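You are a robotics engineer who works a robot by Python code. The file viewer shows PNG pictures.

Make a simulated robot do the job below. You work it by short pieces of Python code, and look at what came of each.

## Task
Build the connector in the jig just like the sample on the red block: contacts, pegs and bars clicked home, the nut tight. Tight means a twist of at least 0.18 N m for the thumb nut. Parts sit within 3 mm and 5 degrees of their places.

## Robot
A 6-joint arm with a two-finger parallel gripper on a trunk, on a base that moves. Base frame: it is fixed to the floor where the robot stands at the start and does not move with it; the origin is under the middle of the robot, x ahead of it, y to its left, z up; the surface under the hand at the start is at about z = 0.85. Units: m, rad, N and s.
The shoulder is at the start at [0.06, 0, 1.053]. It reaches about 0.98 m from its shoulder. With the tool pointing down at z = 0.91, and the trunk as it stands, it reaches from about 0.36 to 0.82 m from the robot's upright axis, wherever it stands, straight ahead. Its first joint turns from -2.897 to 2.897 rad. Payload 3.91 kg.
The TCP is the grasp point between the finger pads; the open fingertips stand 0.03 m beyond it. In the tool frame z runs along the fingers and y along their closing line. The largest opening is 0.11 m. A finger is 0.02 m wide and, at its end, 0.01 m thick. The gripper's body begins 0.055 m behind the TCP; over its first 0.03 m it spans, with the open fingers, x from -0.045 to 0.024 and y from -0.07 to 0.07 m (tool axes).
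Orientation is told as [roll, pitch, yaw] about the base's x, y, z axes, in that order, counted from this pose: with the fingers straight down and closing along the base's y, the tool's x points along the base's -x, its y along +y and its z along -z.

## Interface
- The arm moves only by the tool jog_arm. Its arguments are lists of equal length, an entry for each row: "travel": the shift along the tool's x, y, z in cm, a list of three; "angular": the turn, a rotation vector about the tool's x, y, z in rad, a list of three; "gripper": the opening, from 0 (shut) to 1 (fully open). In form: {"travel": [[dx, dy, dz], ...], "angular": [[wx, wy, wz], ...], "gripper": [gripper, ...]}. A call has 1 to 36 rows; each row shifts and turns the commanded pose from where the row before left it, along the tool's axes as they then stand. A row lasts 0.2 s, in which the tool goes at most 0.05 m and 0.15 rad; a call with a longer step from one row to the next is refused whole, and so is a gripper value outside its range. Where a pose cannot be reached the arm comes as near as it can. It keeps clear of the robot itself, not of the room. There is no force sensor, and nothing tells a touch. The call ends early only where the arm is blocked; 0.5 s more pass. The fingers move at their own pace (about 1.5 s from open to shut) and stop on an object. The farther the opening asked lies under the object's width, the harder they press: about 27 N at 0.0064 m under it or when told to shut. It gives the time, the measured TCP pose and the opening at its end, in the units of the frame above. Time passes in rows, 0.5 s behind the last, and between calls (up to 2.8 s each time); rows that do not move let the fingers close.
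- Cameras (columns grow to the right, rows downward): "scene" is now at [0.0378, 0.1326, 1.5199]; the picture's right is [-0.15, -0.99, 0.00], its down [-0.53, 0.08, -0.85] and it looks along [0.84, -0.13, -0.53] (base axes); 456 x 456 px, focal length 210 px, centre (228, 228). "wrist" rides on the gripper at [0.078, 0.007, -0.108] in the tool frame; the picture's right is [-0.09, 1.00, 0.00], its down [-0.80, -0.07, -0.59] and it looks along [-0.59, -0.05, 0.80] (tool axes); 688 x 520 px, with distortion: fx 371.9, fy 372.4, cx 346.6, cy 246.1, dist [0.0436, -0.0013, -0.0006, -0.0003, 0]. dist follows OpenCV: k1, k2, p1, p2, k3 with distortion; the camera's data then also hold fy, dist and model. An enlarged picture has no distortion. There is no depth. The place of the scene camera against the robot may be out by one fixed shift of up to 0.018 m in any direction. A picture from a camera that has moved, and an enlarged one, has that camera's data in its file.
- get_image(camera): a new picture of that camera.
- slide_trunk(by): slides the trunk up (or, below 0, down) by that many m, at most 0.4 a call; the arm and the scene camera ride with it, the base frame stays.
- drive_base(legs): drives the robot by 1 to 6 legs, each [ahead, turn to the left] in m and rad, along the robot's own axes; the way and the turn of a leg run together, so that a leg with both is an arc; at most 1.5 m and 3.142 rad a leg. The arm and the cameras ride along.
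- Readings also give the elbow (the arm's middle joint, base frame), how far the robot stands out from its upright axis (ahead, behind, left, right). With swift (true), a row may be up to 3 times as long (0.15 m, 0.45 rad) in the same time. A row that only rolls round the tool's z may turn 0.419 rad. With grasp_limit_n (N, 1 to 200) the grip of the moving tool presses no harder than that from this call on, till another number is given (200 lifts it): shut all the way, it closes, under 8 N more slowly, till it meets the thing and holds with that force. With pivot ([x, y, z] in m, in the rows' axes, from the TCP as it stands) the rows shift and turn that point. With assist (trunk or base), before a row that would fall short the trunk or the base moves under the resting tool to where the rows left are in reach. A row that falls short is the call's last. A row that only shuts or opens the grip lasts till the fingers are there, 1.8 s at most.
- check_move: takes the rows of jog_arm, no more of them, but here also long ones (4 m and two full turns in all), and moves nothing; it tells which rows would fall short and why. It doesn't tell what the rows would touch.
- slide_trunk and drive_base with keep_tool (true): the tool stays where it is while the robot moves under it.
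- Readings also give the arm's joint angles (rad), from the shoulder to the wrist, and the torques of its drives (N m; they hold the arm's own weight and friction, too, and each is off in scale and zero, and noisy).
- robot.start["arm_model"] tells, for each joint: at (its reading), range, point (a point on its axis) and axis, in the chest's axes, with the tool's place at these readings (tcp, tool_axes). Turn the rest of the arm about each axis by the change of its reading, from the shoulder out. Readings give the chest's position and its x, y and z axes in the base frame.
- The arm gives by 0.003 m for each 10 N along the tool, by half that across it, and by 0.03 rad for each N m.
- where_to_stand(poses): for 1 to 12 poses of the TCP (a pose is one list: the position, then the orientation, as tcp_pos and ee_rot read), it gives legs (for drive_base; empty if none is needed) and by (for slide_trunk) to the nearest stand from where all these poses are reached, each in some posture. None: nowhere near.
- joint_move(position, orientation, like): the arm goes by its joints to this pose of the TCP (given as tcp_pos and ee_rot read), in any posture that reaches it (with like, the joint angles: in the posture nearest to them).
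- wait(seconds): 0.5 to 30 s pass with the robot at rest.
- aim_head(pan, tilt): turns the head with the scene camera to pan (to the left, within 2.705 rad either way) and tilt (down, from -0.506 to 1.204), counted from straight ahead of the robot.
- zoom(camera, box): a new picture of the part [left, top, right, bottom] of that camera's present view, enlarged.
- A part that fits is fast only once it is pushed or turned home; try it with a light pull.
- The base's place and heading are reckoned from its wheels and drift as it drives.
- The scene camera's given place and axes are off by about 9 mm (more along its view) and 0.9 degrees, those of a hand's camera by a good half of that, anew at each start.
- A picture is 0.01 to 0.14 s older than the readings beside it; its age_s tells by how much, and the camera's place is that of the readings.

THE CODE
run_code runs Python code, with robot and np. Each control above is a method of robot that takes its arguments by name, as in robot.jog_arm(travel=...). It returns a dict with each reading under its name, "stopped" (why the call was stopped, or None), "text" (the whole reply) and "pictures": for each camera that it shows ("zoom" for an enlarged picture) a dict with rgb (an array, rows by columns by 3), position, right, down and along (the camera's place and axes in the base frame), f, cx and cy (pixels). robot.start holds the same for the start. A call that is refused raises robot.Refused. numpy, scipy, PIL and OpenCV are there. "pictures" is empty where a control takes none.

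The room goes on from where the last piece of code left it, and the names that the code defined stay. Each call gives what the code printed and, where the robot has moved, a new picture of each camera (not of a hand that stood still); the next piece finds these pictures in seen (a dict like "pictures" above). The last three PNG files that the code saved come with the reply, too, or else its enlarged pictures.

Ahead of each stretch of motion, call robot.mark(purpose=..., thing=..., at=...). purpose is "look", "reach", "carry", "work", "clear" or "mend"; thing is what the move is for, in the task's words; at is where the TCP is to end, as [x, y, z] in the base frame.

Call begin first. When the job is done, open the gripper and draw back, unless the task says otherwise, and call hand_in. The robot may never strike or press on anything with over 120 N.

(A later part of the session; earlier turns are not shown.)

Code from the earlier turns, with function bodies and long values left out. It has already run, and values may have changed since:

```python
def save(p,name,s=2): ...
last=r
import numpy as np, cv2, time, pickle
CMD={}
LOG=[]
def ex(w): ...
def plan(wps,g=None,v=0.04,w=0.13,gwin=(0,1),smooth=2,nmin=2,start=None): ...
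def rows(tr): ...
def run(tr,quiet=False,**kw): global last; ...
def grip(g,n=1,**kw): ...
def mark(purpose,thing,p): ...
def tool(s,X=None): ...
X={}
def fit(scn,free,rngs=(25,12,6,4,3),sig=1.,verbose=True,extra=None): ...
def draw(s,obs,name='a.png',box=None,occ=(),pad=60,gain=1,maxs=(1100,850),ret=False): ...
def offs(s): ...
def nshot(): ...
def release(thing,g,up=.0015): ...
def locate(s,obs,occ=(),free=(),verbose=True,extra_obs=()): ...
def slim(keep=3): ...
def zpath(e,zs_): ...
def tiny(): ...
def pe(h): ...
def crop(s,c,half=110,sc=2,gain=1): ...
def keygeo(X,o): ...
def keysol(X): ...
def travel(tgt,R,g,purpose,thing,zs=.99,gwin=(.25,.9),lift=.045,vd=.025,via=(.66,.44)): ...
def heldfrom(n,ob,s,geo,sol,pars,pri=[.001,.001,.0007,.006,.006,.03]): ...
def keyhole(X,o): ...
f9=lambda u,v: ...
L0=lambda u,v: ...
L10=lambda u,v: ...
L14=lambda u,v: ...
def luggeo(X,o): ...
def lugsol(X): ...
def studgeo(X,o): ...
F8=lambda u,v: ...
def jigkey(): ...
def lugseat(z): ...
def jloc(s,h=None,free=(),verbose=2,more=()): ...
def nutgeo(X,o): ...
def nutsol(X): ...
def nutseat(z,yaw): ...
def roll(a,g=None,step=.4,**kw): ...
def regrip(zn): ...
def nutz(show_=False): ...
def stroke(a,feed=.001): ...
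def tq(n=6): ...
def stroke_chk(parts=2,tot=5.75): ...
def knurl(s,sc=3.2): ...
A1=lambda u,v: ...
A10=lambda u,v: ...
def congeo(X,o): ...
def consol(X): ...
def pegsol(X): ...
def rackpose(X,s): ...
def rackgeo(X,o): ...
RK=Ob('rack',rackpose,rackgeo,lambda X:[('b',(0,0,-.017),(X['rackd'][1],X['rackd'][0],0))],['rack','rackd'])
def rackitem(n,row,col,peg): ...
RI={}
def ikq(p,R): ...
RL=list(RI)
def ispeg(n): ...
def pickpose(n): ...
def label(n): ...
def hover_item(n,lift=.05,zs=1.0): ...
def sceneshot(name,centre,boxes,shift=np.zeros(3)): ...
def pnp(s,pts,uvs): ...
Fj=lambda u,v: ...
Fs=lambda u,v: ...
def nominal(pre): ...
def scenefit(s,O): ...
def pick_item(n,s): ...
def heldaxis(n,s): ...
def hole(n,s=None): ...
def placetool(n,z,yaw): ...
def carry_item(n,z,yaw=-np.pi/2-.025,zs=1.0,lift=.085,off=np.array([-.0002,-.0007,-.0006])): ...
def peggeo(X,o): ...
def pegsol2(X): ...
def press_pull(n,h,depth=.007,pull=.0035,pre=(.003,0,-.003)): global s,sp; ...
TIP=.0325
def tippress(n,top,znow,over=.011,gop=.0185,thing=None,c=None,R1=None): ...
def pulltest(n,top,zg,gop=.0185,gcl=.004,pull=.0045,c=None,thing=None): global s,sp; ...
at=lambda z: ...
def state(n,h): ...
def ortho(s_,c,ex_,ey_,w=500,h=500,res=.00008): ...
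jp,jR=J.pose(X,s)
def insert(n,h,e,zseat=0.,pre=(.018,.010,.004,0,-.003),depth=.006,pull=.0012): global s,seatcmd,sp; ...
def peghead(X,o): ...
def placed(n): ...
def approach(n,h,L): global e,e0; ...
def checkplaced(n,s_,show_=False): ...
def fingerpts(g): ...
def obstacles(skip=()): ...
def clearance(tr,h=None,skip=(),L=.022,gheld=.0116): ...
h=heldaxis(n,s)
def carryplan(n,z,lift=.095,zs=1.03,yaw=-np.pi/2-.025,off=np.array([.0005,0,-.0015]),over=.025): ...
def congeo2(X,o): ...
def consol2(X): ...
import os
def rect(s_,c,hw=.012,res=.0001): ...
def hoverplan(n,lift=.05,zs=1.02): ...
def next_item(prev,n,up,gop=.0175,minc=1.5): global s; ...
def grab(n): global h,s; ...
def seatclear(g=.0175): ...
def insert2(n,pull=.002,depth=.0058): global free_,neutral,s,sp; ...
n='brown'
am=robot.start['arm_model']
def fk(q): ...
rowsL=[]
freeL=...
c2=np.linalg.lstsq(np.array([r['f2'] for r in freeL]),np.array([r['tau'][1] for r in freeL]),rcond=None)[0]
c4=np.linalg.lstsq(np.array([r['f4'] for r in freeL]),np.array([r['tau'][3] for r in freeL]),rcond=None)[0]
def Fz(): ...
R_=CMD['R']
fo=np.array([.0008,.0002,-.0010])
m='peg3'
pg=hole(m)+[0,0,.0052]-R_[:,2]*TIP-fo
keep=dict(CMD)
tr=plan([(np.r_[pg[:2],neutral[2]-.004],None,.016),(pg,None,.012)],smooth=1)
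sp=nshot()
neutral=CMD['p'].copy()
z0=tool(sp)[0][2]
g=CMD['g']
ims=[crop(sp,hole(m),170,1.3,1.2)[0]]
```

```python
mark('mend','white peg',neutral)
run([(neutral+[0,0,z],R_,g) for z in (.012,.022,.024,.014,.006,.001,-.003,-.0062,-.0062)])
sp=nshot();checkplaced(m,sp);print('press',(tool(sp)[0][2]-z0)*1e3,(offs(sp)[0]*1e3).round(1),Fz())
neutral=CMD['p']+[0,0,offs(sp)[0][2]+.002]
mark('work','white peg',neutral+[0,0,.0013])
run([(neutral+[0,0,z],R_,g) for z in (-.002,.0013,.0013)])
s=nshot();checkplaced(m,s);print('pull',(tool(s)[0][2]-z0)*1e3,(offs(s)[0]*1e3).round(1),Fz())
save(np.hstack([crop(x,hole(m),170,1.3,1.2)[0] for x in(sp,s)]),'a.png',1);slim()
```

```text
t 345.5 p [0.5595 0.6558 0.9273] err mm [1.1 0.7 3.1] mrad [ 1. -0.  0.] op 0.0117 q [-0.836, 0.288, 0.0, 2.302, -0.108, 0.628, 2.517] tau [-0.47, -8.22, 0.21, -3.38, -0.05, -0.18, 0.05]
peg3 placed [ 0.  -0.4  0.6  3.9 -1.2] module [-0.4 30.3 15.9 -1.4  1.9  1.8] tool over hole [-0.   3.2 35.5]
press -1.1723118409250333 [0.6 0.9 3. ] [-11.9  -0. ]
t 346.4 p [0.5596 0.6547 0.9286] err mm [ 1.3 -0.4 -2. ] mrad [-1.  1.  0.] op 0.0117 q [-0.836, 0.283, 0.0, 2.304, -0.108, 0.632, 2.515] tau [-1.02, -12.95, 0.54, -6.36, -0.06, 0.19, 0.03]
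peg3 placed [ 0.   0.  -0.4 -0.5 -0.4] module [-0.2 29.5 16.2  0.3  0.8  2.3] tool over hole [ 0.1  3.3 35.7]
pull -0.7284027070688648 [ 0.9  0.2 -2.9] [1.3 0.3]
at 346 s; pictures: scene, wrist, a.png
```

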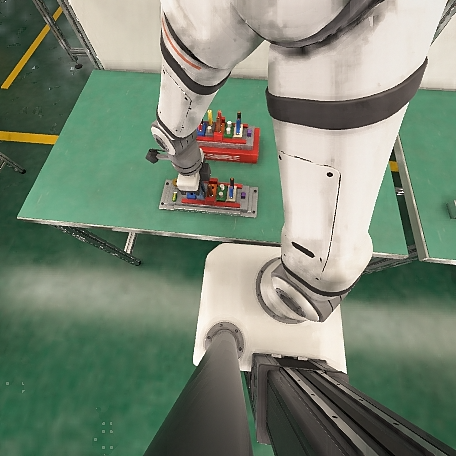

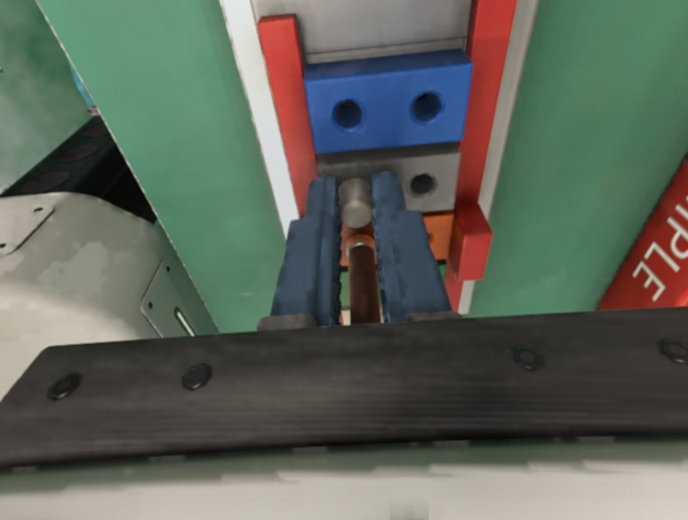

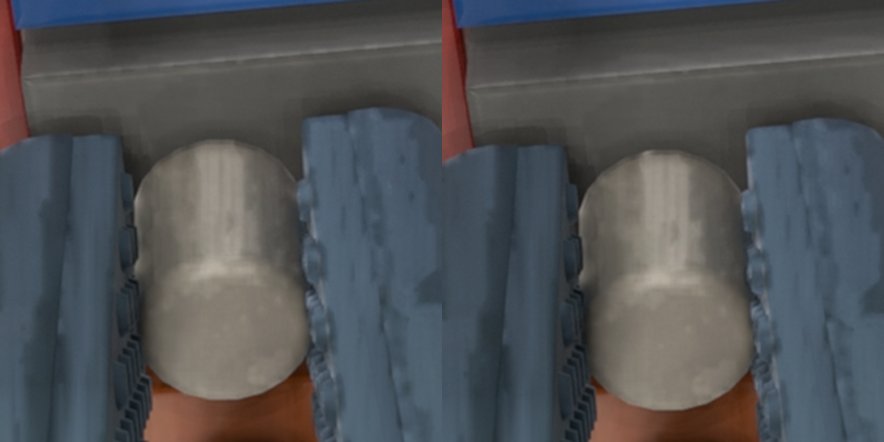

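```python
def next_item(prev,n,up,gop=.0175,minc=1.5,lift=.05,zs=1.02):
    global s
    keep=dict(CMD);CMD['p']=CMD['p']+[0,0,up];CMD['g']=gop
    tr,tgt=hoverplan(n,lift,zs);c=clearance(tr);c2_=clearance(tr,skip=[prev]);CMD.update(keep)
    assert c>.5 and c2_>minc
    release(label(prev),gop,up=up)
    mark('reach',label(n),tgt);run(tr);s=nshot();obs=[RI[k] for k in RL]+[RK]
    locate(s,obs,verbose=False);fit([(s,obs)],['d_'+s['name'],'r_'+n],rngs=(8,5,3),verbose=False);print('r',(X['r_'+n]*1e3).round(1),'d',(s['d']*1e3).round(1))
    draw(s,obs,'a.png',box=(700,100,2100,1300),maxs=(800,700));slim()
next_item('peg3','red2',-.001,gop=.019,minc=8,lift=.082,zs=1.025);n='red2'
```

```text
clearance [(np.float64(2.1), 'Jpeg3', 0), (np.float64(14.9), 'Jbrown', 0), (np.float64(18.5), 'red2', 20), (np.float64(19.8), 'yellow', 20)] rows 21
clearance [(np.float64(14.9), 'Jbrown', 0), (np.float64(18.5), 'red2', 20), (np.float64(19.8), 'yellow', 20), (np.float64(20.9), 'red1', 20)] rows 21
t 351.9 p [0.998  0.2545 0.9772] err mm [ 1.  -1.4 -0.6] mrad [-3.  0. -4.] op 0.0237 q [0.197, 0.927, 0.0, 0.963, -0.005, 1.25, 0.204] tau [-1.06, -25.23, 0.23, -9.15, -0.02, 0.0, 0.05]
r [ 2.520e+01  1.049e+02 -1.000e-01 -3.900e+00] d [ 0.1  0.8  0.1  1.3 -1.2 -0. ]
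a.png origin 700 100 scale 0.571
at 352 s; pictures: scene, wrist, a.png
```

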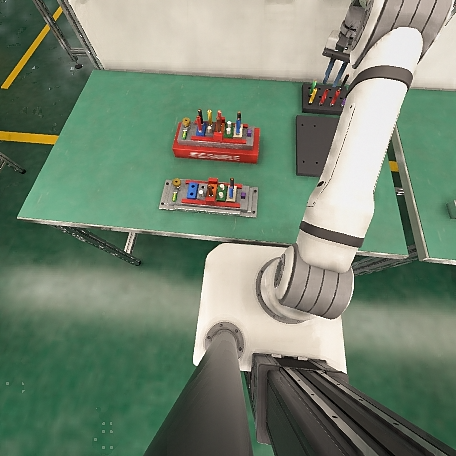

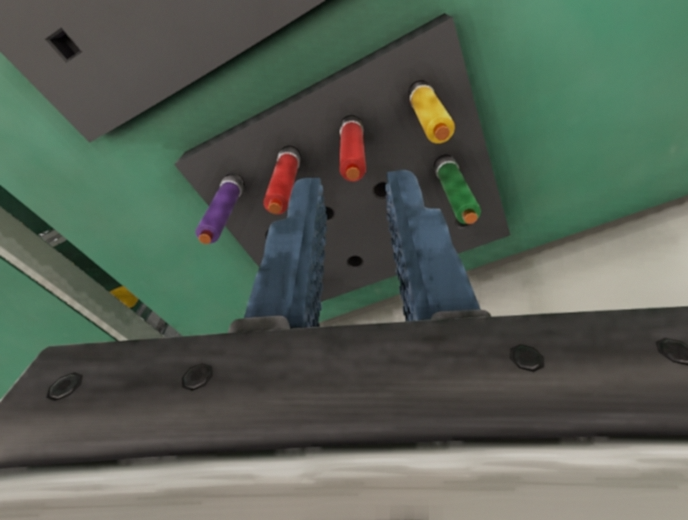

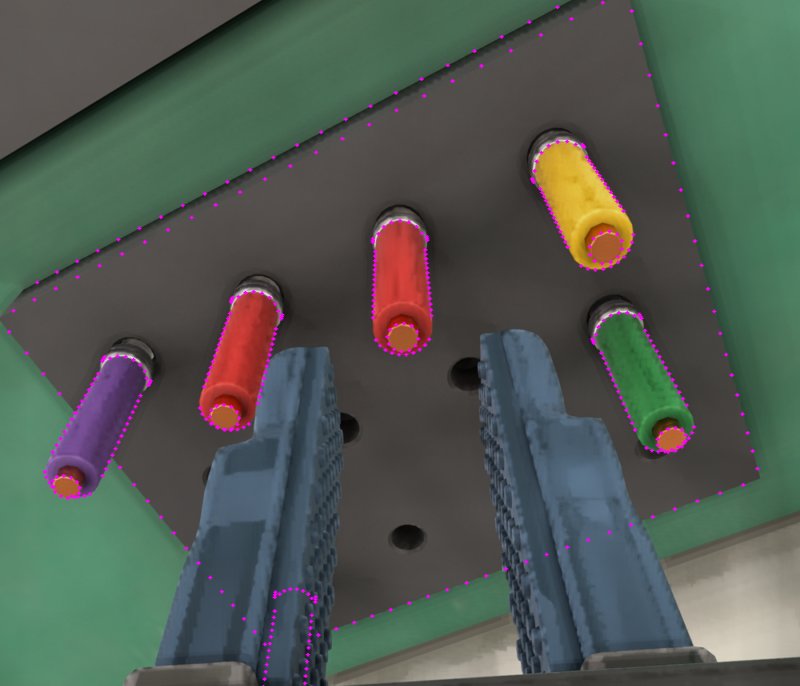

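```python
def fetch(n,zs=1.058,over=.05):
    global s
    grab(n)
    assert .0095<last['opening']<.0112
    os.replace('a.png','b.png')
    tr,p=carryplan(n,.032,zs=zs,over=over)
    c=clearance(tr,h,skip=[n],L=.021);r=robot.check_move(**rows(tr));print(r['text'])
    assert c>6 and 'every row is in reach' in r['text']
    mark('carry',label(n),p);run(tr);RL.remove(n);s=nshot()
    approach(n,h,X['pin'][1]);seatclear()
fetch(n)
```

```text
t 353.6 p [0.9979 0.2556 0.9359] err mm [ 1.6  0.1 -1. ] mrad [-5.  5. -3.] op 0.0218 q [0.197, 0.965, 0.0, 1.002, 0.0, 1.178, 0.194] tau [-0.81, -26.17, 0.2, -9.48, -0.03, 0.03, 0.08]
t 354.2 p [0.9974 0.2545 0.9365] err mm [ 1.1 -1.  -0.4] mrad [-5.  5. -3.] op 0.0105 q [0.197, 0.963, 0.0, 1.005, -0.002, 1.176, 0.194] tau [-0.31, -25.57, 0.27, -9.77, -0.04, 0.15, 0.04]
held [-0.0007 -0.0004  0.0635 -0.0016 -0.0071 -0.3583] off [ 0.6 -0.2 -0.4]
a.png origin 1000 450 scale 0.875
[-0.0007 -0.0001  0.0635  0.     -0.0066  0.    ] 0.0105
clearance [(np.float64(9.5), 'Jbrown', 22), (np.float64(11.0), 'yellow', 0), (np.float64(11.7), 'red1', 0), (np.float64(18.7), 'Jpeg1', 22)] rows 23
every row is in reach
t 359.2 p [0.5865 0.6208 0.9854] err mm [ 1.  -1.4 -3.3] mrad [-3. -1.  0.] op 0.0105 q [-0.679, 0.122, 0.0, 2.304, 0.003, 0.71, 2.265] tau [-0.71, -10.83, 0.11, -7.23, -0.02, -0.08, 0.09]
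held [-0.0005 -0.0002  0.064   0.0027 -0.0035  0.    ] off [ 1.5 -0.2 -2. ]
tip err mm [ 1.07 -0.31 10.87]
tip err mm [ 1.08 -0.35 30.94]
axis [ 0.001 -0.002  1.   ] module [ 0.2  0.3 16.  -2.2 -0.6 -0.8]
a.png origin 1000 350 scale 1.0
clearance [(np.float64(3.4), 'Jbrown', 1), (np.float64(21.9), 'Jpeg1', 1), (np.float64(22.8), 'Jpeg3', 1), (np.float64(23.8), 'Jpeg2', 1)] rows 2
clearance [(np.float64(2.4), 'Jbrown', 0), (np.float64(23.4), 'Jpeg3', 0), (np.float64(24.1), 'Jpeg1', 0), (np.float64(24.4), 'Jpeg2', 0)] rows 1
at 359 s; pictures: scene, wrist, b.png, a.png
```

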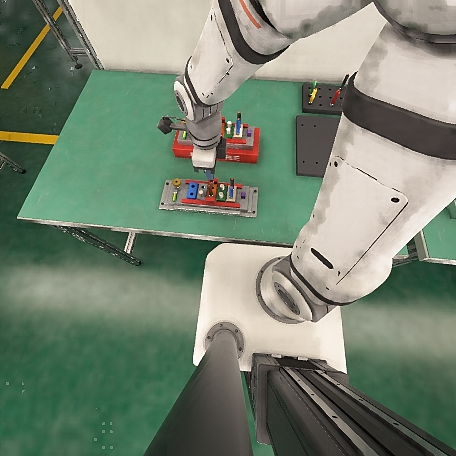

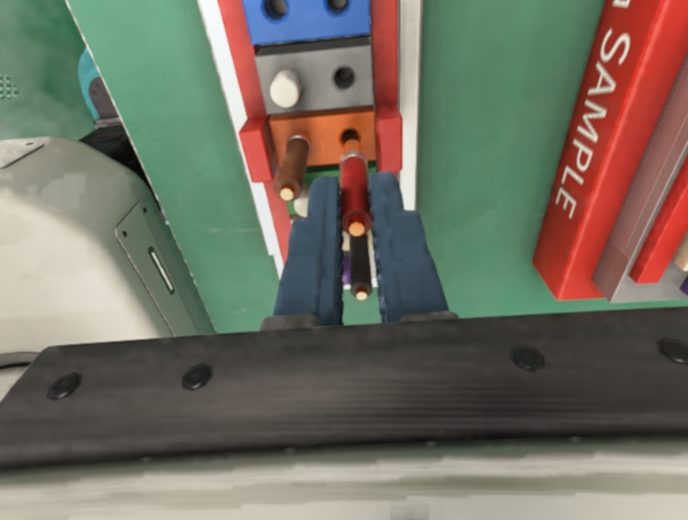

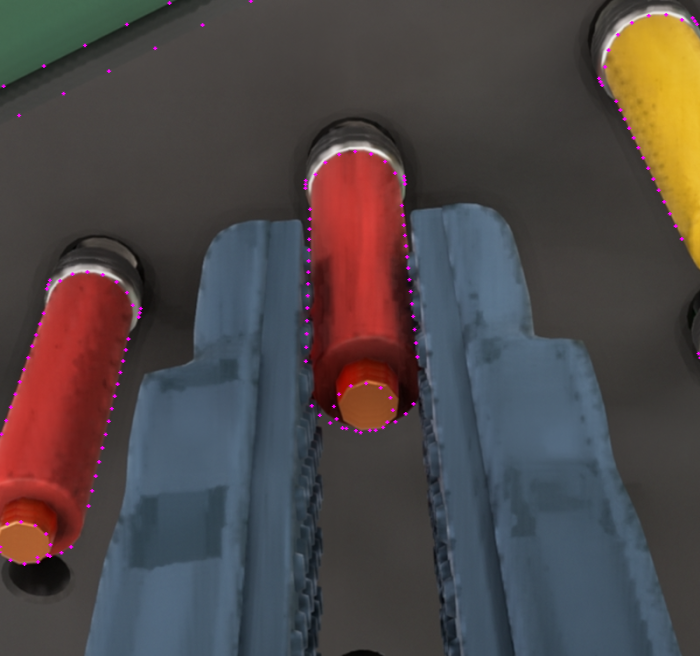

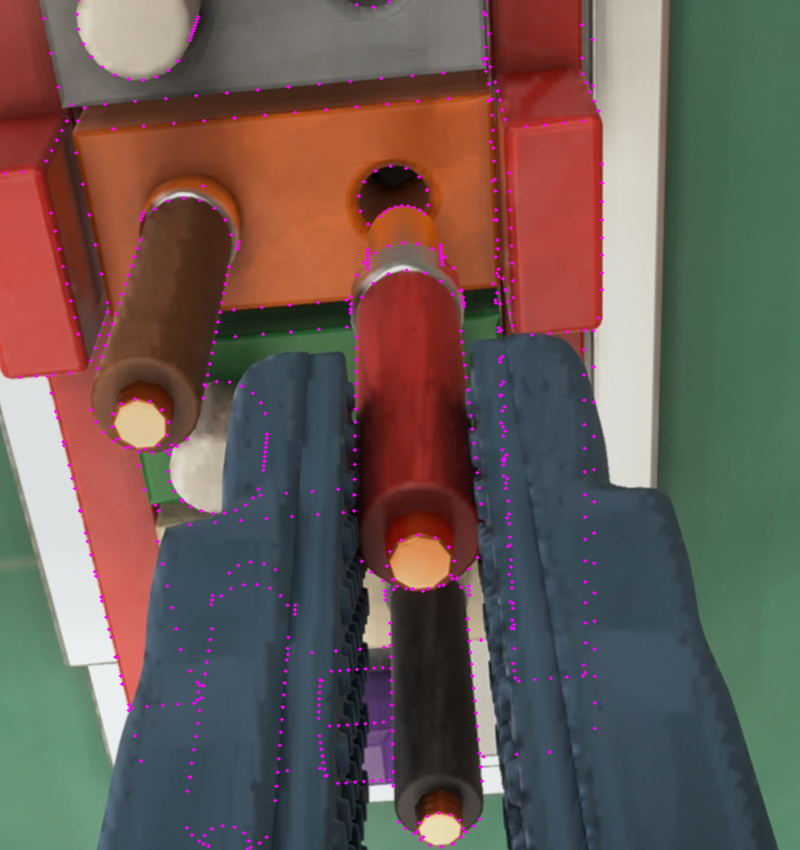

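```python
insert2(n,pull=.003,depth=.0062);print(Fz())
```

```text
t 360.7 p [0.586  0.6223 0.957 ] err mm [ 1.5 -0.2  3.5] mrad [-3. -3.  0.] op 0.0105 q [-0.682, 0.187, 0.0, 2.33, 0.003, 0.62, 2.269] tau [-0.53, -6.53, 0.65, -3.66, 0.24, -0.54, 0.05]
red2 placed [-0.2 -0.1  1.6 -0.4  4.2] module [ 0.3  0.4 15.9 -3.1  0.5 -2.1] tool over hole [ 0.1  0.4 65.7]
press N 19.5 defl [1.5 0.1 3.9]
t 361.4 p [0.5853 0.6223 0.9571] err mm [ 0.8 -0.3 -5.3] mrad [-3. -1.  0.] op 0.0105 q [-0.682, 0.18, 0.0, 2.33, 0.003, 0.625, 2.269] tau [-0.4, -12.71, 0.73, -8.45, 0.12, -0.18, -0.02]
red2 placed [-0.2 -0.   1.9  5.6  3.9] module [ 0.3  0.3 16.  -3.  -0.9  0.2] tool over hole [ 0.2  0.6 66.2]
pull N 7.9 tool rise 0.62 defl [ 1.7  0.3 -4.4]
[4.2 1.7]
at 361 s; pictures: scene, wrist, a.png
```

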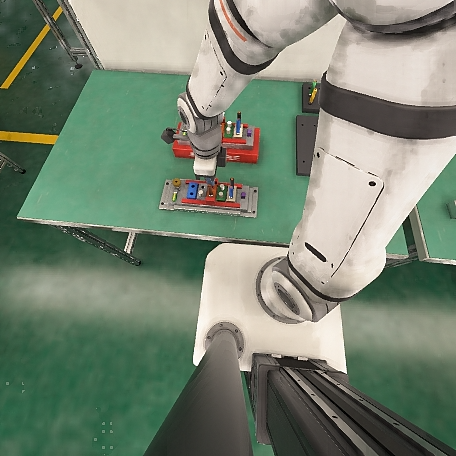

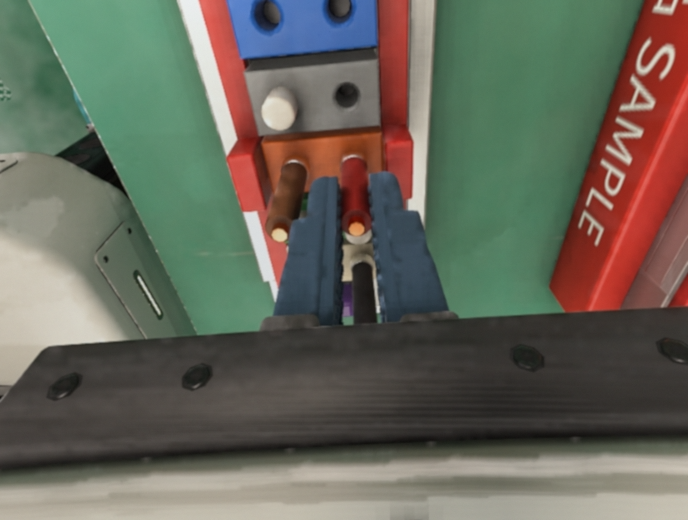

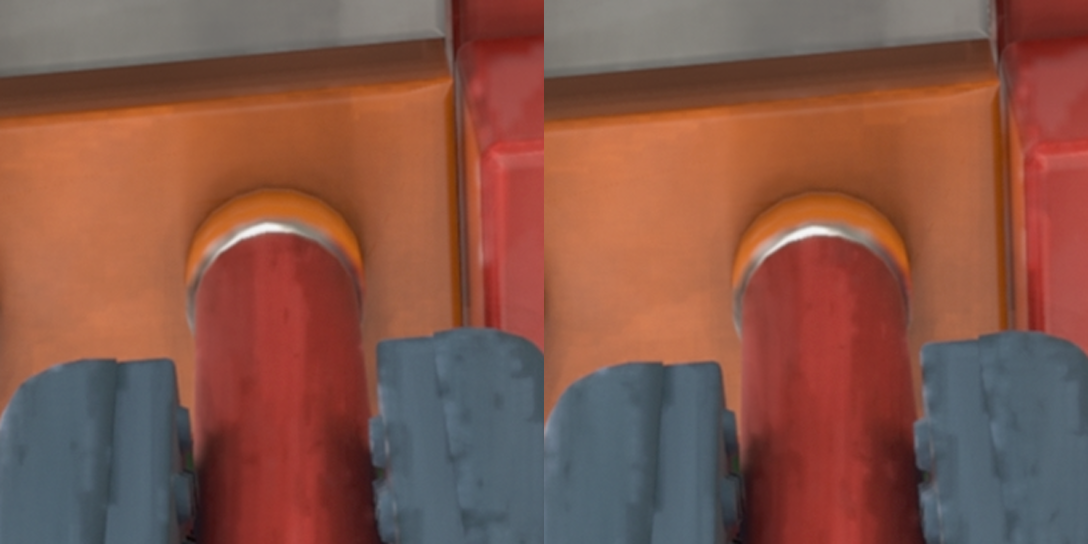

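```python
next_item('red2','yellow',-.0028,gop=.0168,minc=1.5,lift=.052,zs=1.025);n='yellow'
```

```text
clearance [(np.float64(0.9), 'Jred2', 0), (np.float64(1.1), 'Jbrown', 0), (np.float64(18.5), 'yellow', 18), (np.float64(24.3), 'Jpeg3', 0)] rows 19
clearance [(np.float64(1.1), 'Jbrown', 0), (np.float64(18.5), 'yellow', 18), (np.float64(24.3), 'Jpeg3', 0), (np.float64(25.1), 'Jpeg1', 0)] rows 19
Traceback (most recent call last):
  File "code157", line 1, in <module>
    next_item('red2','yellow',-.0028,gop=.0168,minc=1.5,lift=.052,zs=1.025);n='yellow'
    ~~~~~~~~~^^^^^^^^^^^^^^^^^^^^^^^^^^^^^^^^^^^^^^^^^^^^^^^^^^^^^^^^^^^^^^
  File "code154", line 5, in next_item
    assert c>.5 and c2_>minc
           ^^^^^^^^^^^^^^^^^
AssertionError
at 361 s; pictures: none, as the robot has not moved
```

```python
def next_item(prev,n,up,gop=.0175,minc=1.5,lift=.05,zs=1.02):
    global s
    o=np.r_[offs(s)[0][:2],-.0018]
    keep=dict(CMD);CMD['p']=CMD['p']+[0,0,up];CMD['g']=gop
    tr,tgt=hoverplan(n,lift,zs);CMD['p']=CMD['p']+o;t2=[(p+o,R,g) for p,R,g in tr];c=clearance(t2);c2_=clearance(t2,skip=[prev]);CMD.update(keep)
    assert c>.5 and c2_>minc
    release(label(prev),gop,up=up)
    mark('reach',label(n),tgt);run(tr);s=nshot();obs=[RI[k] for k in RL]+[RK]
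    locate(s,obs,verbose=False);fit([(s,obs)],['d_'+s['name'],'r_'+n],rngs=(8,5,3),verbose=False);print('r',(X['r_'+n]*1e3).round(1),'d',(s['d']*1e3).round(1))
    draw(s,obs,'a.png',box=(700,100,2100,1300),maxs=(800,700));slim()
next_item('red2','yellow',-.0028,gop=.0168,minc=1.5,lift=.052,zs=1.025);n='yellow'
```

```text
clearance [(np.float64(2.2), 'Jred2', 0), (np.float64(2.9), 'Jbrown', 0), (np.float64(16.6), 'yellow', 18), (np.float64(23.1), 'Jpeg3', 0)] rows 19
clearance [(np.float64(2.9), 'Jbrown', 0), (np.float64(16.6), 'yellow', 18), (np.float64(23.1), 'Jpeg3', 0), (np.float64(24.1), 'Jpeg1', 0)] rows 19
t 366.7 p [1.0005 0.2958 0.9788] err mm [ 1.9 -0.   1. ] mrad [-4. -4. -3.] op 0.0241 q [0.138, 0.908, 0.0, 0.997, -0.005, 1.232, 0.26] tau [-0.66, -25.13, 0.25, -9.09, -0.04, -0.05, 0.04]
r [ 25.2 145.   -0.4  -3.5] d [-1.2  0.6  0.   1.5 -0.   1.5]
a.png origin 700 100 scale 0.571
at 367 s; pictures: scene, wrist, a.png
```

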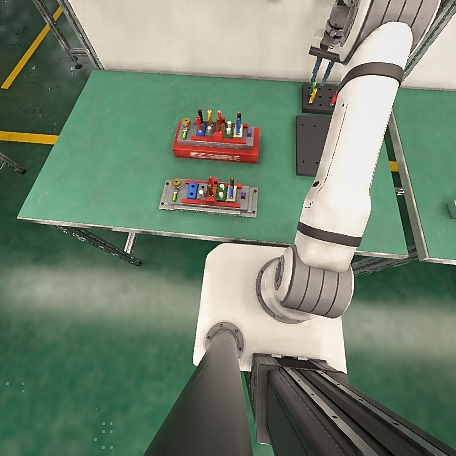

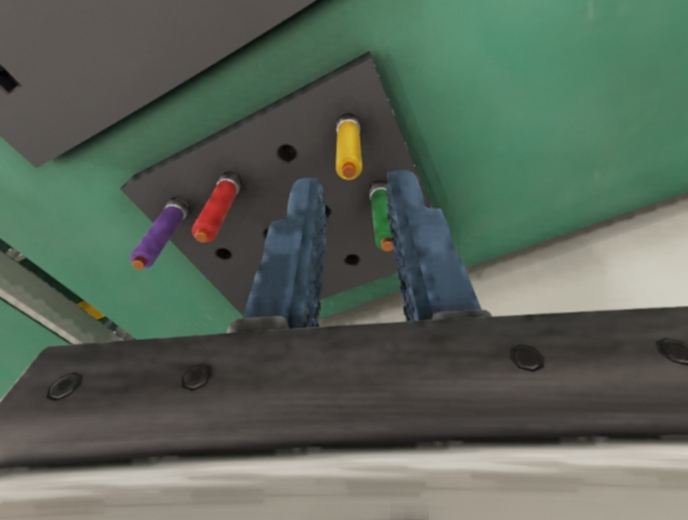

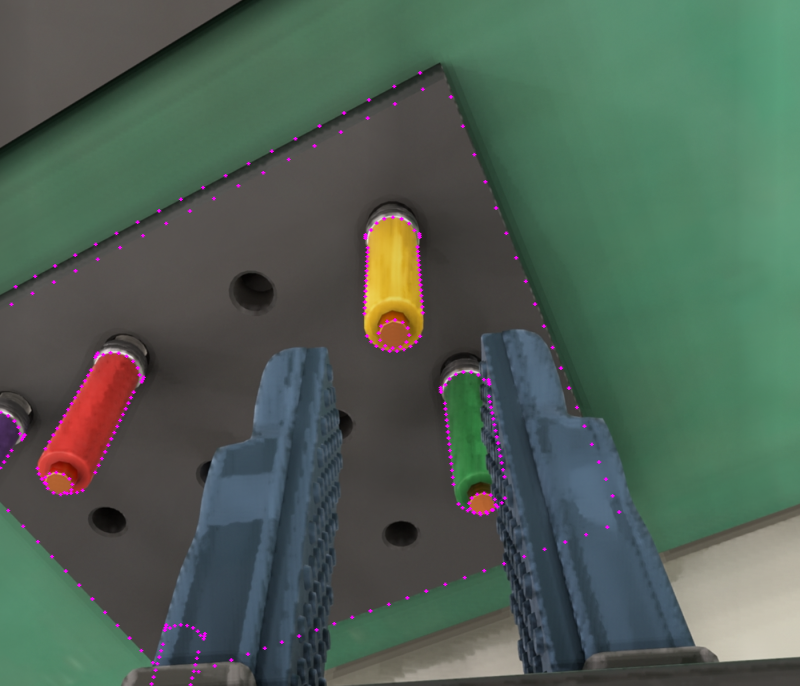

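```python
fetch(n,zs=1.065,over=.06)
```

```text
t 368.0 p [0.9986 0.2949 0.935 ] err mm [ 1.6  0.8 -1. ] mrad [-6. -3.  2.] op 0.0228 q [0.141, 0.944, 0.0, 1.045, 0.002, 1.154, 0.248] tau [-0.22, -25.47, 0.48, -9.25, -0.02, 0.05, 0.07]
t 368.8 p [0.9986 0.2949 0.9354] err mm [ 1.6  0.8 -0.6] mrad [-6. -3.  2.] op 0.0106 q [0.141, 0.942, 0.0, 1.047, 0.002, 1.154, 0.248] tau [-0.34, -25.38, 0.09, -9.64, -0.08, 0.03, 0.02]
held [-8.000e-04 -1.000e-04  6.370e-02 -5.000e-04 -5.100e-03 -3.575e-01] off [1.1 1.1 0.7]
a.png origin 1000 450 scale 0.875
[-0.0008 -0.0001  0.0637  0.     -0.0049  0.    ] 0.0106
clearance [(np.float64(15.3), 'Jpeg3', 23), (np.float64(17.0), 'Jred2', 23), (np.float64(18.9), 'Jbrown', 23), (np.float64(24.4), 'green', 0)] rows 24
every row is in reach
t 374.0 p [0.5867 0.653  0.9861] err mm [ 0.8  1.  -3.1] mrad [-4.  1. -1.] op 0.0106 q [-0.744, 0.164, 0.0, 2.243, 0.003, 0.735, 2.332] tau [-0.44, -11.38, -0.01, -7.35, -0.08, -0.06, 0.02]
held [-0.0013 -0.0001  0.0642  0.0007  0.0002  0.    ] off [ 0.3  1.1 -1.4]
tip err mm [-0.25  0.22 11.59]
tip err mm [-0.19  0.22 31.66]
axis [0.003 0.    1.   ] module [-0.2 29.7 16.2  0.   1.8  0.3]
a.png origin 1000 350 scale 1.0
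clearance [(np.float64(13.5), 'Jred2', 1), (np.float64(13.6), 'Jbrown', 1), (np.float64(17.5), 'Jpeg3', 1), (np.float64(47.7), 'Jpeg1', 1)] rows 2
clearance [(np.float64(13.6), 'Jbrown', 0), (np.float64(15.1), 'Jred2', 0), (np.float64(18.8), 'Jpeg3', 0), (np.float64(48.8), 'Jpeg1', 0)] rows 1
at 374 s; pictures: scene, wrist, b.png, a.png
```

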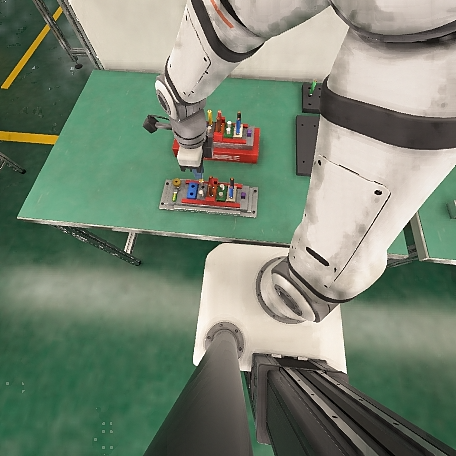

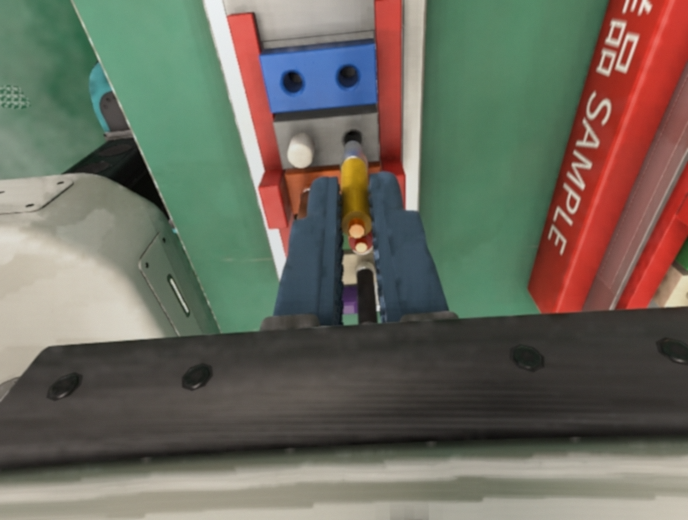

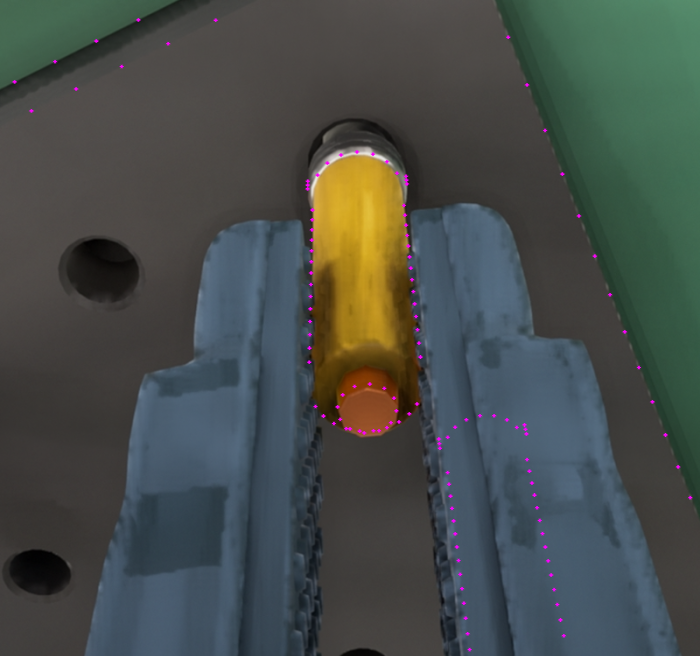

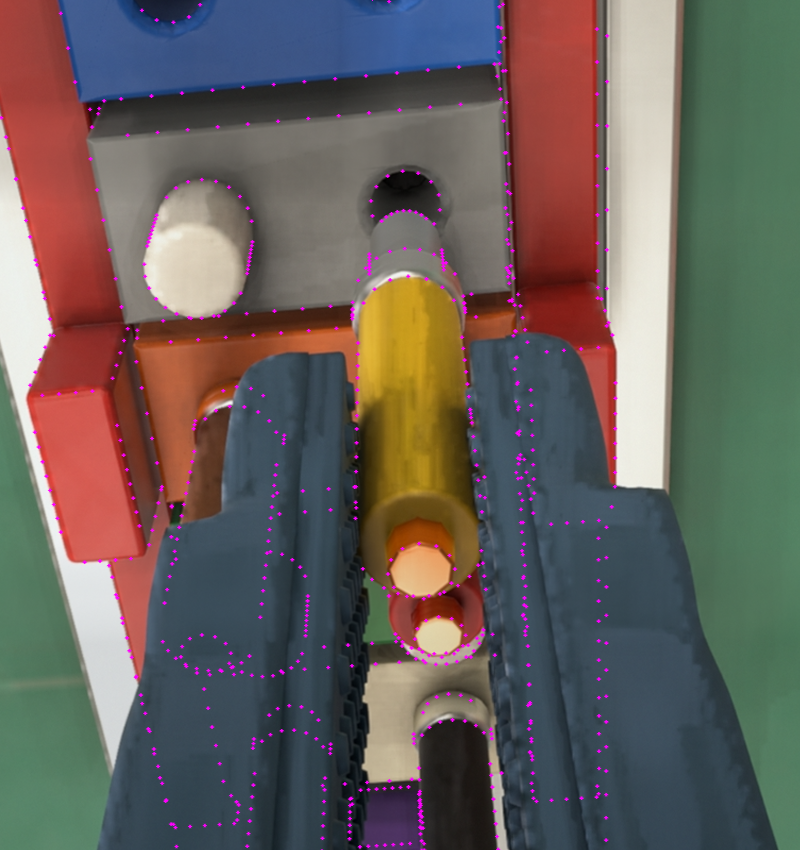

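```python
insert2(n,pull=.003,depth=.0062);print(Fz())
```

```text
t 375.5 p [0.5873 0.6517 0.9571] err mm [ 1.2 -0.1  3.9] mrad [-1.  2. -3.] op 0.0106 q [-0.74, 0.227, 0.0, 2.269, 0.007, 0.644, 2.325] tau [0.15, -6.63, 0.12, -2.71, -0.33, -0.22, 0.12]
yellow placed [-0.1 -0.   1.1 -7.7 -5.5] module [ 0.5 29.9 16.1  0.6  0.7 -5.3] tool over hole [ 0.1  1.2 65.8]
press N 19.6 defl [0.9 1.1 4.5]
t 376.2 p [0.5876 0.6515 0.9574] err mm [ 1.4 -0.2 -4.7] mrad [-4.  4.  0.] op 0.0106 q [-0.738, 0.223, 0.0, 2.267, 0.009, 0.653, 2.325] tau [0.1, -14.09, 0.19, -9.9, -0.19, -0.37, 0.03]
yellow placed [-0.4 -0.   1.5 -1.5 -0.6] module [ 0.5 29.7 16.2  1.8  3.7  4.3] tool over hole [ 0.4  1.3 66.1]
pull N 8.7 tool rise 0.4 defl [ 1.1  1.1 -4. ]
[4.2 4.2]
at 376 s; pictures: scene, wrist, a.png
```

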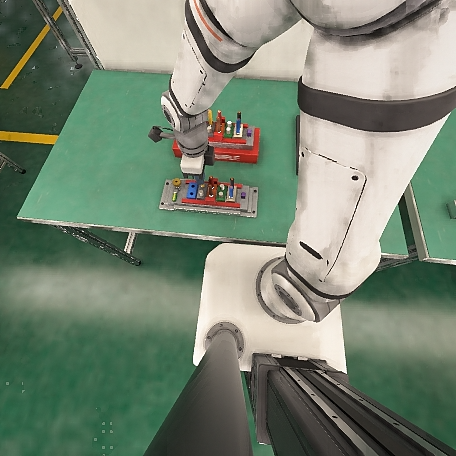

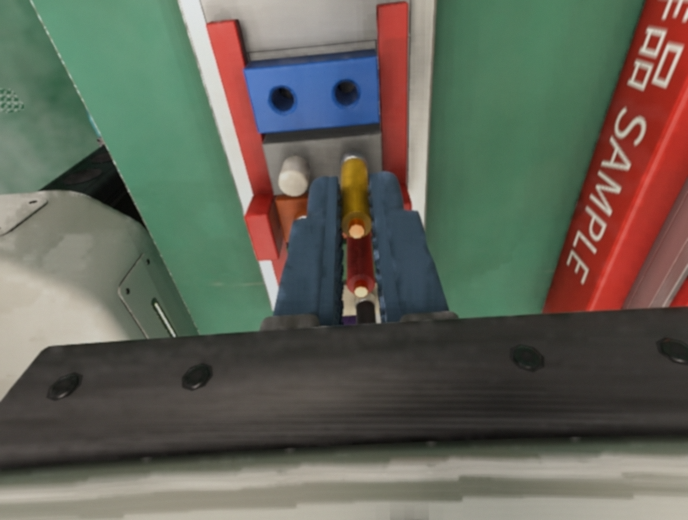

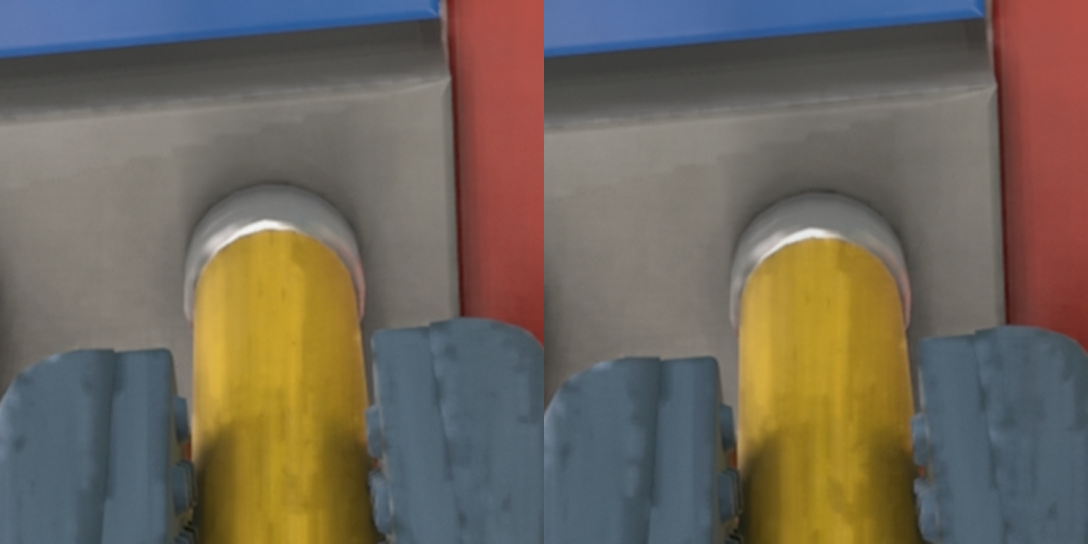

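```python
next_item('yellow','red1',-.0028,gop=.019,minc=6,lift=.055,zs=1.025);n='red1'
```

```text
clearance [(np.float64(3.3), 'Jyellow', 0), (np.float64(13.5), 'Jbrown', 0), (np.float64(15.1), 'Jred2', 0), (np.float64(16.5), 'red1', 19)] rows 20
clearance [(np.float64(13.5), 'Jbrown', 0), (np.float64(15.1), 'Jred2', 0), (np.float64(16.5), 'red1', 19), (np.float64(18.0), 'Jpeg3', 0)] rows 20
t 381.7 p [0.9983 0.2174 0.9772] err mm [ 2.8  1.5 -0.6] mrad [-2.  3. -5.] op 0.0235 q [0.25, 0.96, 0.0, 0.899, -0.003, 1.286, 0.15] tau [-0.27, -25.94, 0.16, -9.1, -0.06, -0.04, 0.09]
r [25.2 64.9 -1.4 -4.2] d [-1.1  0.1  0.8 -0.8 -0.8  1.2]
a.png origin 700 100 scale 0.571
at 382 s; pictures: scene, wrist, a.png
```

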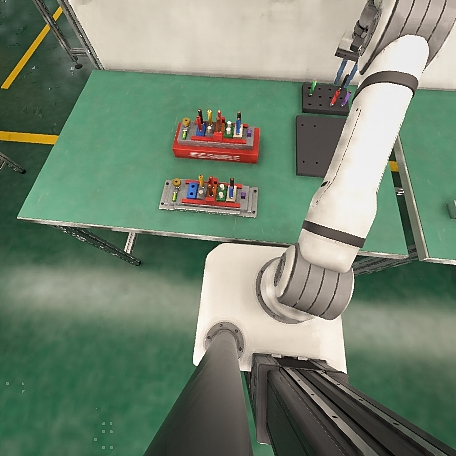

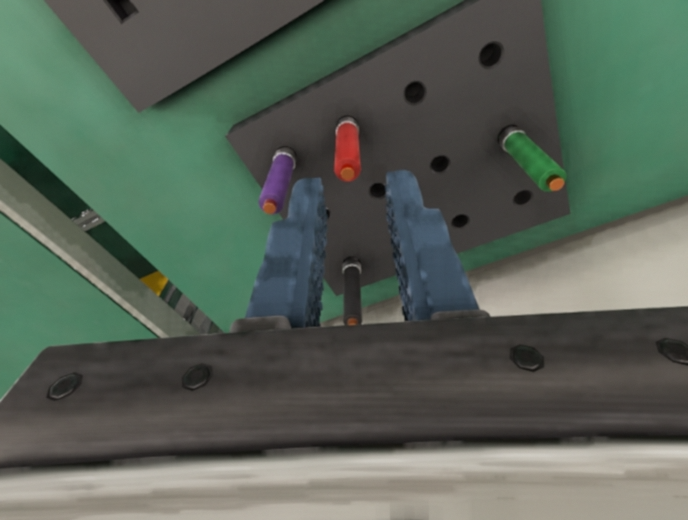

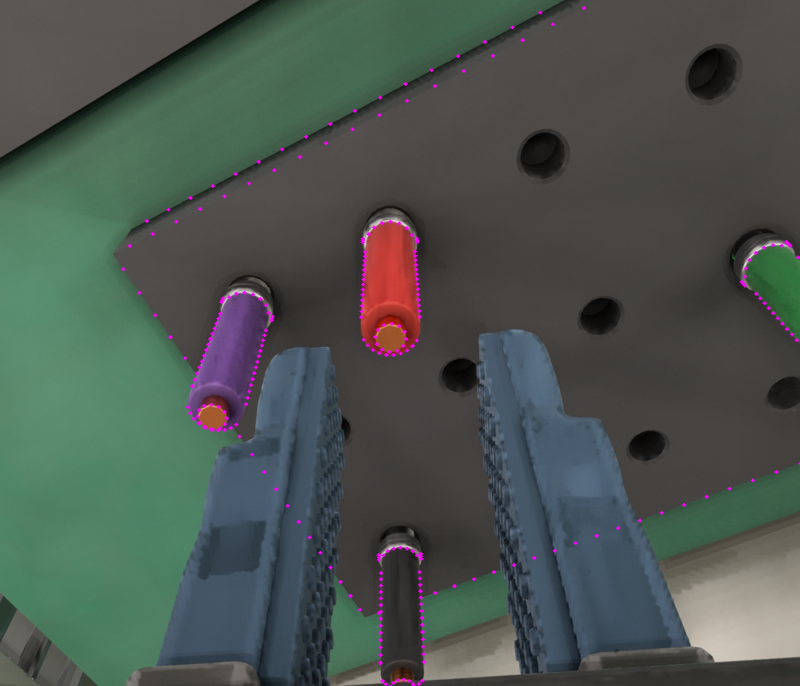

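```python
fetch(n,zs=1.065,over=.058)
```

```text
t 383.1 p [0.9938 0.2138 0.9352] err mm [ 0.3  0.3 -1.8] mrad [-3. -2. -1.] op 0.0223 q [0.255, 0.983, 0.0, 0.969, 0.0, 1.185, 0.134] tau [-0.71, -25.78, 0.02, -9.51, 0.04, 0.05, 0.05]
t 384.4 p [0.9942 0.2138 0.9348] err mm [ 0.7  0.3 -2.2] mrad [-4.  1. -1.] op 0.0099 q [0.255, 0.986, 0.0, 0.963, 0.0, 1.189, 0.136] tau [-0.47, -25.2, 0.34, -9.24, 0.03, -0.16, 0.01]
held [ 2.00e-04  5.00e-04  6.34e-02  2.00e-04  9.00e-04 -3.58e-01] off [ 1.7  0.9 -0.5]
a.png origin 1000 450 scale 0.875
[ 0.0002 -0.0001  0.0634  0.      0.0008  0.    ] 0.0099
clearance [(np.float64(9.8), 'purple', 0), (np.float64(19.6), 'Jpeg3', 24), (np.float64(20.2), 'Jyellow', 24), (np.float64(27.1), 'Jred2', 19)] rows 25
every row is in reach
t 389.9 p [0.5591 0.6823 0.9877] err mm [-0.5 -0.5 -1.1] mrad [-3.  0.  1.] op 0.0099 q [-0.853, 0.171, 0.0, 2.232, -0.005, 0.74, 2.445] tau [-0.24, -11.91, 0.47, -7.55, -0.04, 0.01, 0.03]
held [ 0.0001  0.0001  0.0639 -0.0016  0.0067  0.    ] off [-0.4  0.8 -1.2]
tip err mm [-0.52  0.72 11.62]
tip err mm [-0.58  0.65 31.69]
axis [-0.003 -0.003  1.   ] module [-0.2 60.4 16.2  0.2  0.5  1. ]
a.png origin 1000 350 scale 1.0
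clearance [(np.float64(13.9), 'Jyellow', 1), (np.float64(22.1), 'Jpeg3', 1), (np.float64(42.0), 'Jbrown', 1), (np.float64(42.2), 'Jred2', 1)] rows 2
clearance [(np.float64(13.8), 'Jyellow', 0), (np.float64(24.2), 'Jpeg3', 0), (np.float64(42.1), 'Jred2', 0), (np.float64(42.6), 'Jbrown', 0)] rows 1
at 390 s; pictures: scene, wrist, b.png, a.png
```

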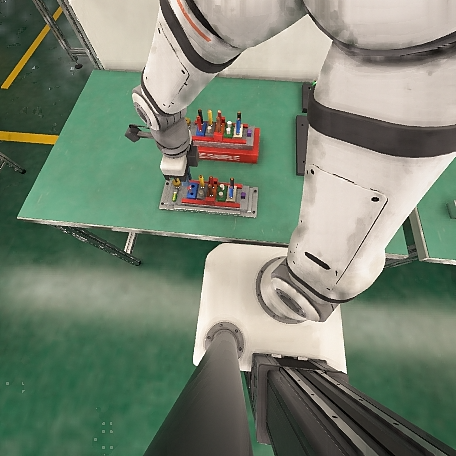

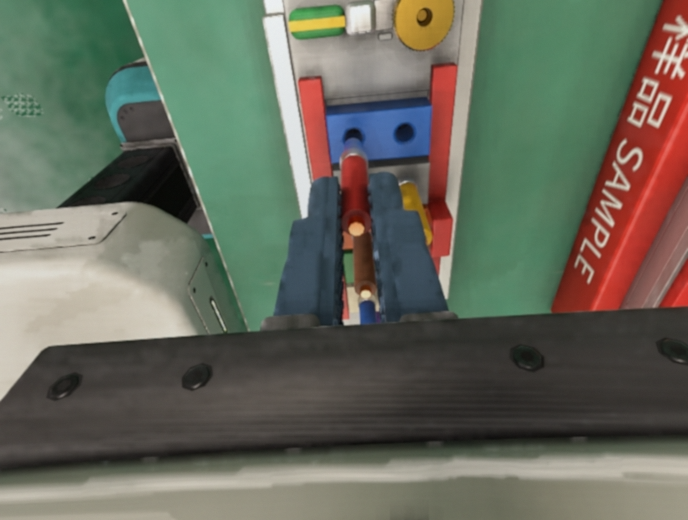

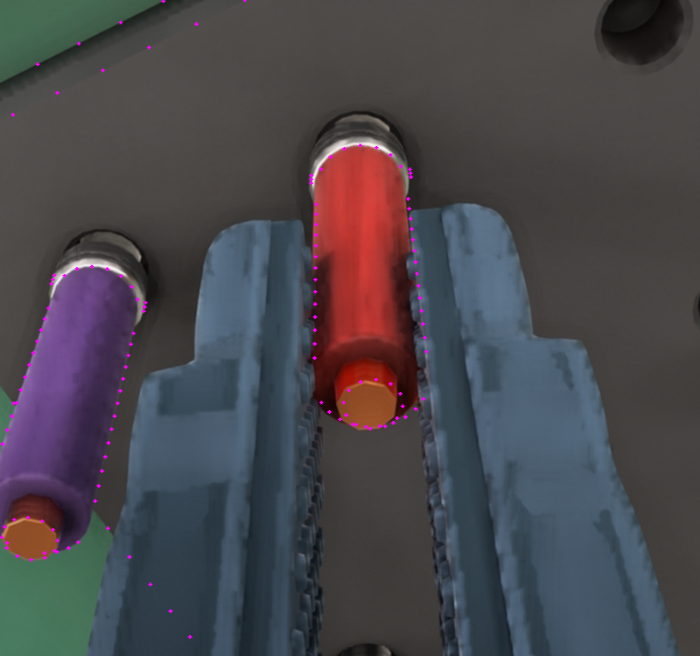

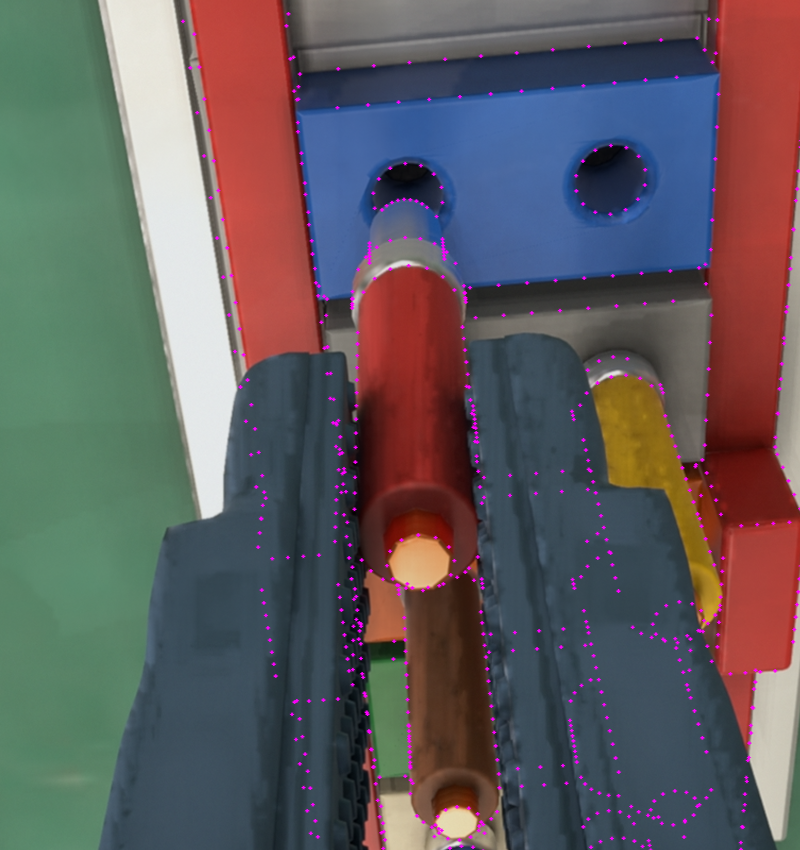

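```python
insert2(n,pull=.0027,depth=.0062);print(Fz())
```

```text
t 391.4 p [0.561  0.6824 0.956 ] err mm [0.8 0.3 3.2] mrad [-3.  0.  0.] op 0.0099 q [-0.848, 0.236, 0.0, 2.258, -0.003, 0.653, 2.44] tau [0.37, -6.93, 0.17, -4.17, -0.3, -0.69, 0.03]
red1 placed [-0.3 -0.3  1.4 -7.3  5.5] module [ 0.3 60.3 16.2  0.7 -1.   2.2] tool over hole [ 0.3 -0.2 64.6]
press N 16.4 defl [0.5 0.5 3.7]
t 392.1 p [0.5614 0.6826 0.9565] err mm [ 1.3  0.4 -4. ] mrad [-2.  5.  0.] op 0.0099 q [-0.846, 0.232, 0.0, 2.257, 0.002, 0.66, 2.435] tau [0.65, -12.44, -0.19, -8.26, -0.27, -0.36, 0.0]
red1 placed [-0.4 -0.3  1.5 -1.1  6.5] module [ 0.5 60.2 16.2  0.7 -1.5  2.1] tool over hole [ 0.5 -0.1 65. ]
pull N 7.6 tool rise 0.43 defl [ 0.9  0.5 -3.5]
[-0.3  3.2]
at 392 s; pictures: scene, wrist, a.png
```

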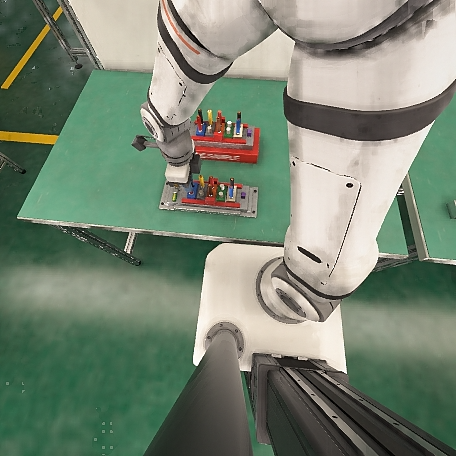

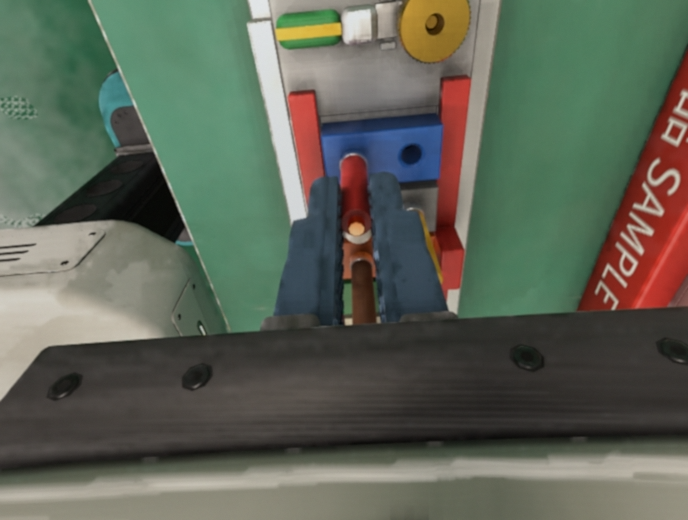

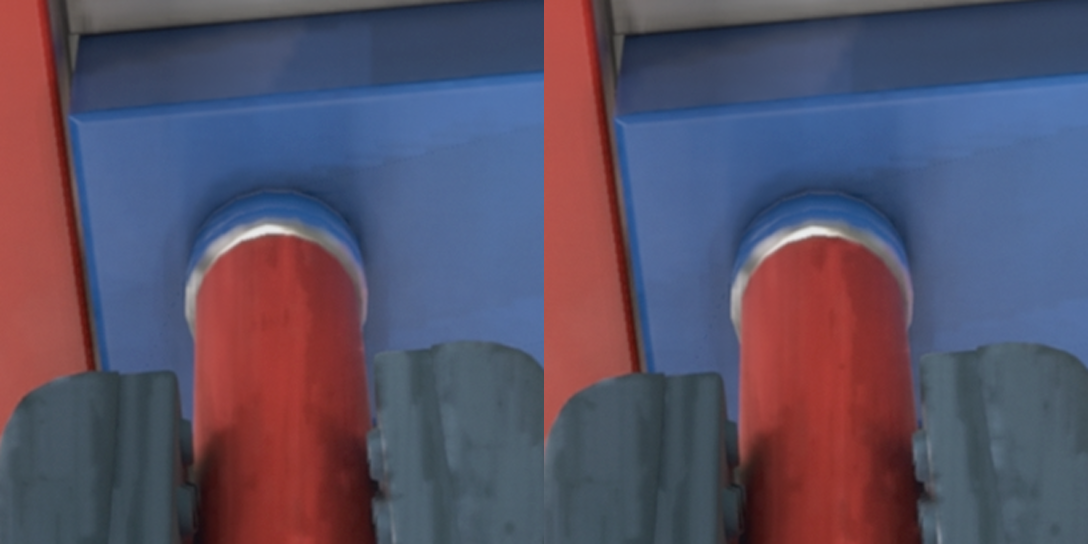

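```python
next_item('red1','black1',-.0025,gop=.019,minc=6,lift=.055,zs=1.028);n='black1'
```

```text
clearance [(np.float64(3.2), 'Jred1', 0), (np.float64(12.5), 'Jyellow', 0), (np.float64(16.4), 'black1', 23), (np.float64(22.9), 'Jpeg3', 0)] rows 24
clearance [(np.float64(12.5), 'Jyellow', 0), (np.float64(16.4), 'black1', 23), (np.float64(22.9), 'Jpeg3', 0), (np.float64(31.6), 'purple', 21)] rows 24
t 398.4 p [1.0745 0.1773 0.9771] err mm [ 1.1  0.5 -0.7] mrad [-2.  4.  4.] op 0.0232 q [0.262, 1.025, 0.0, 0.81, -0.059, 0.955, 0.155] tau [-0.89, -26.33, 0.37, -9.65, -0.21, -0.49, 0.08]
r [115.2  25.    1.6  -2.5] d [-1.4  1.   0.3  0.   0.4  0.1]
a.png origin 700 100 scale 0.571
at 398 s; pictures: scene, wrist, a.png
```

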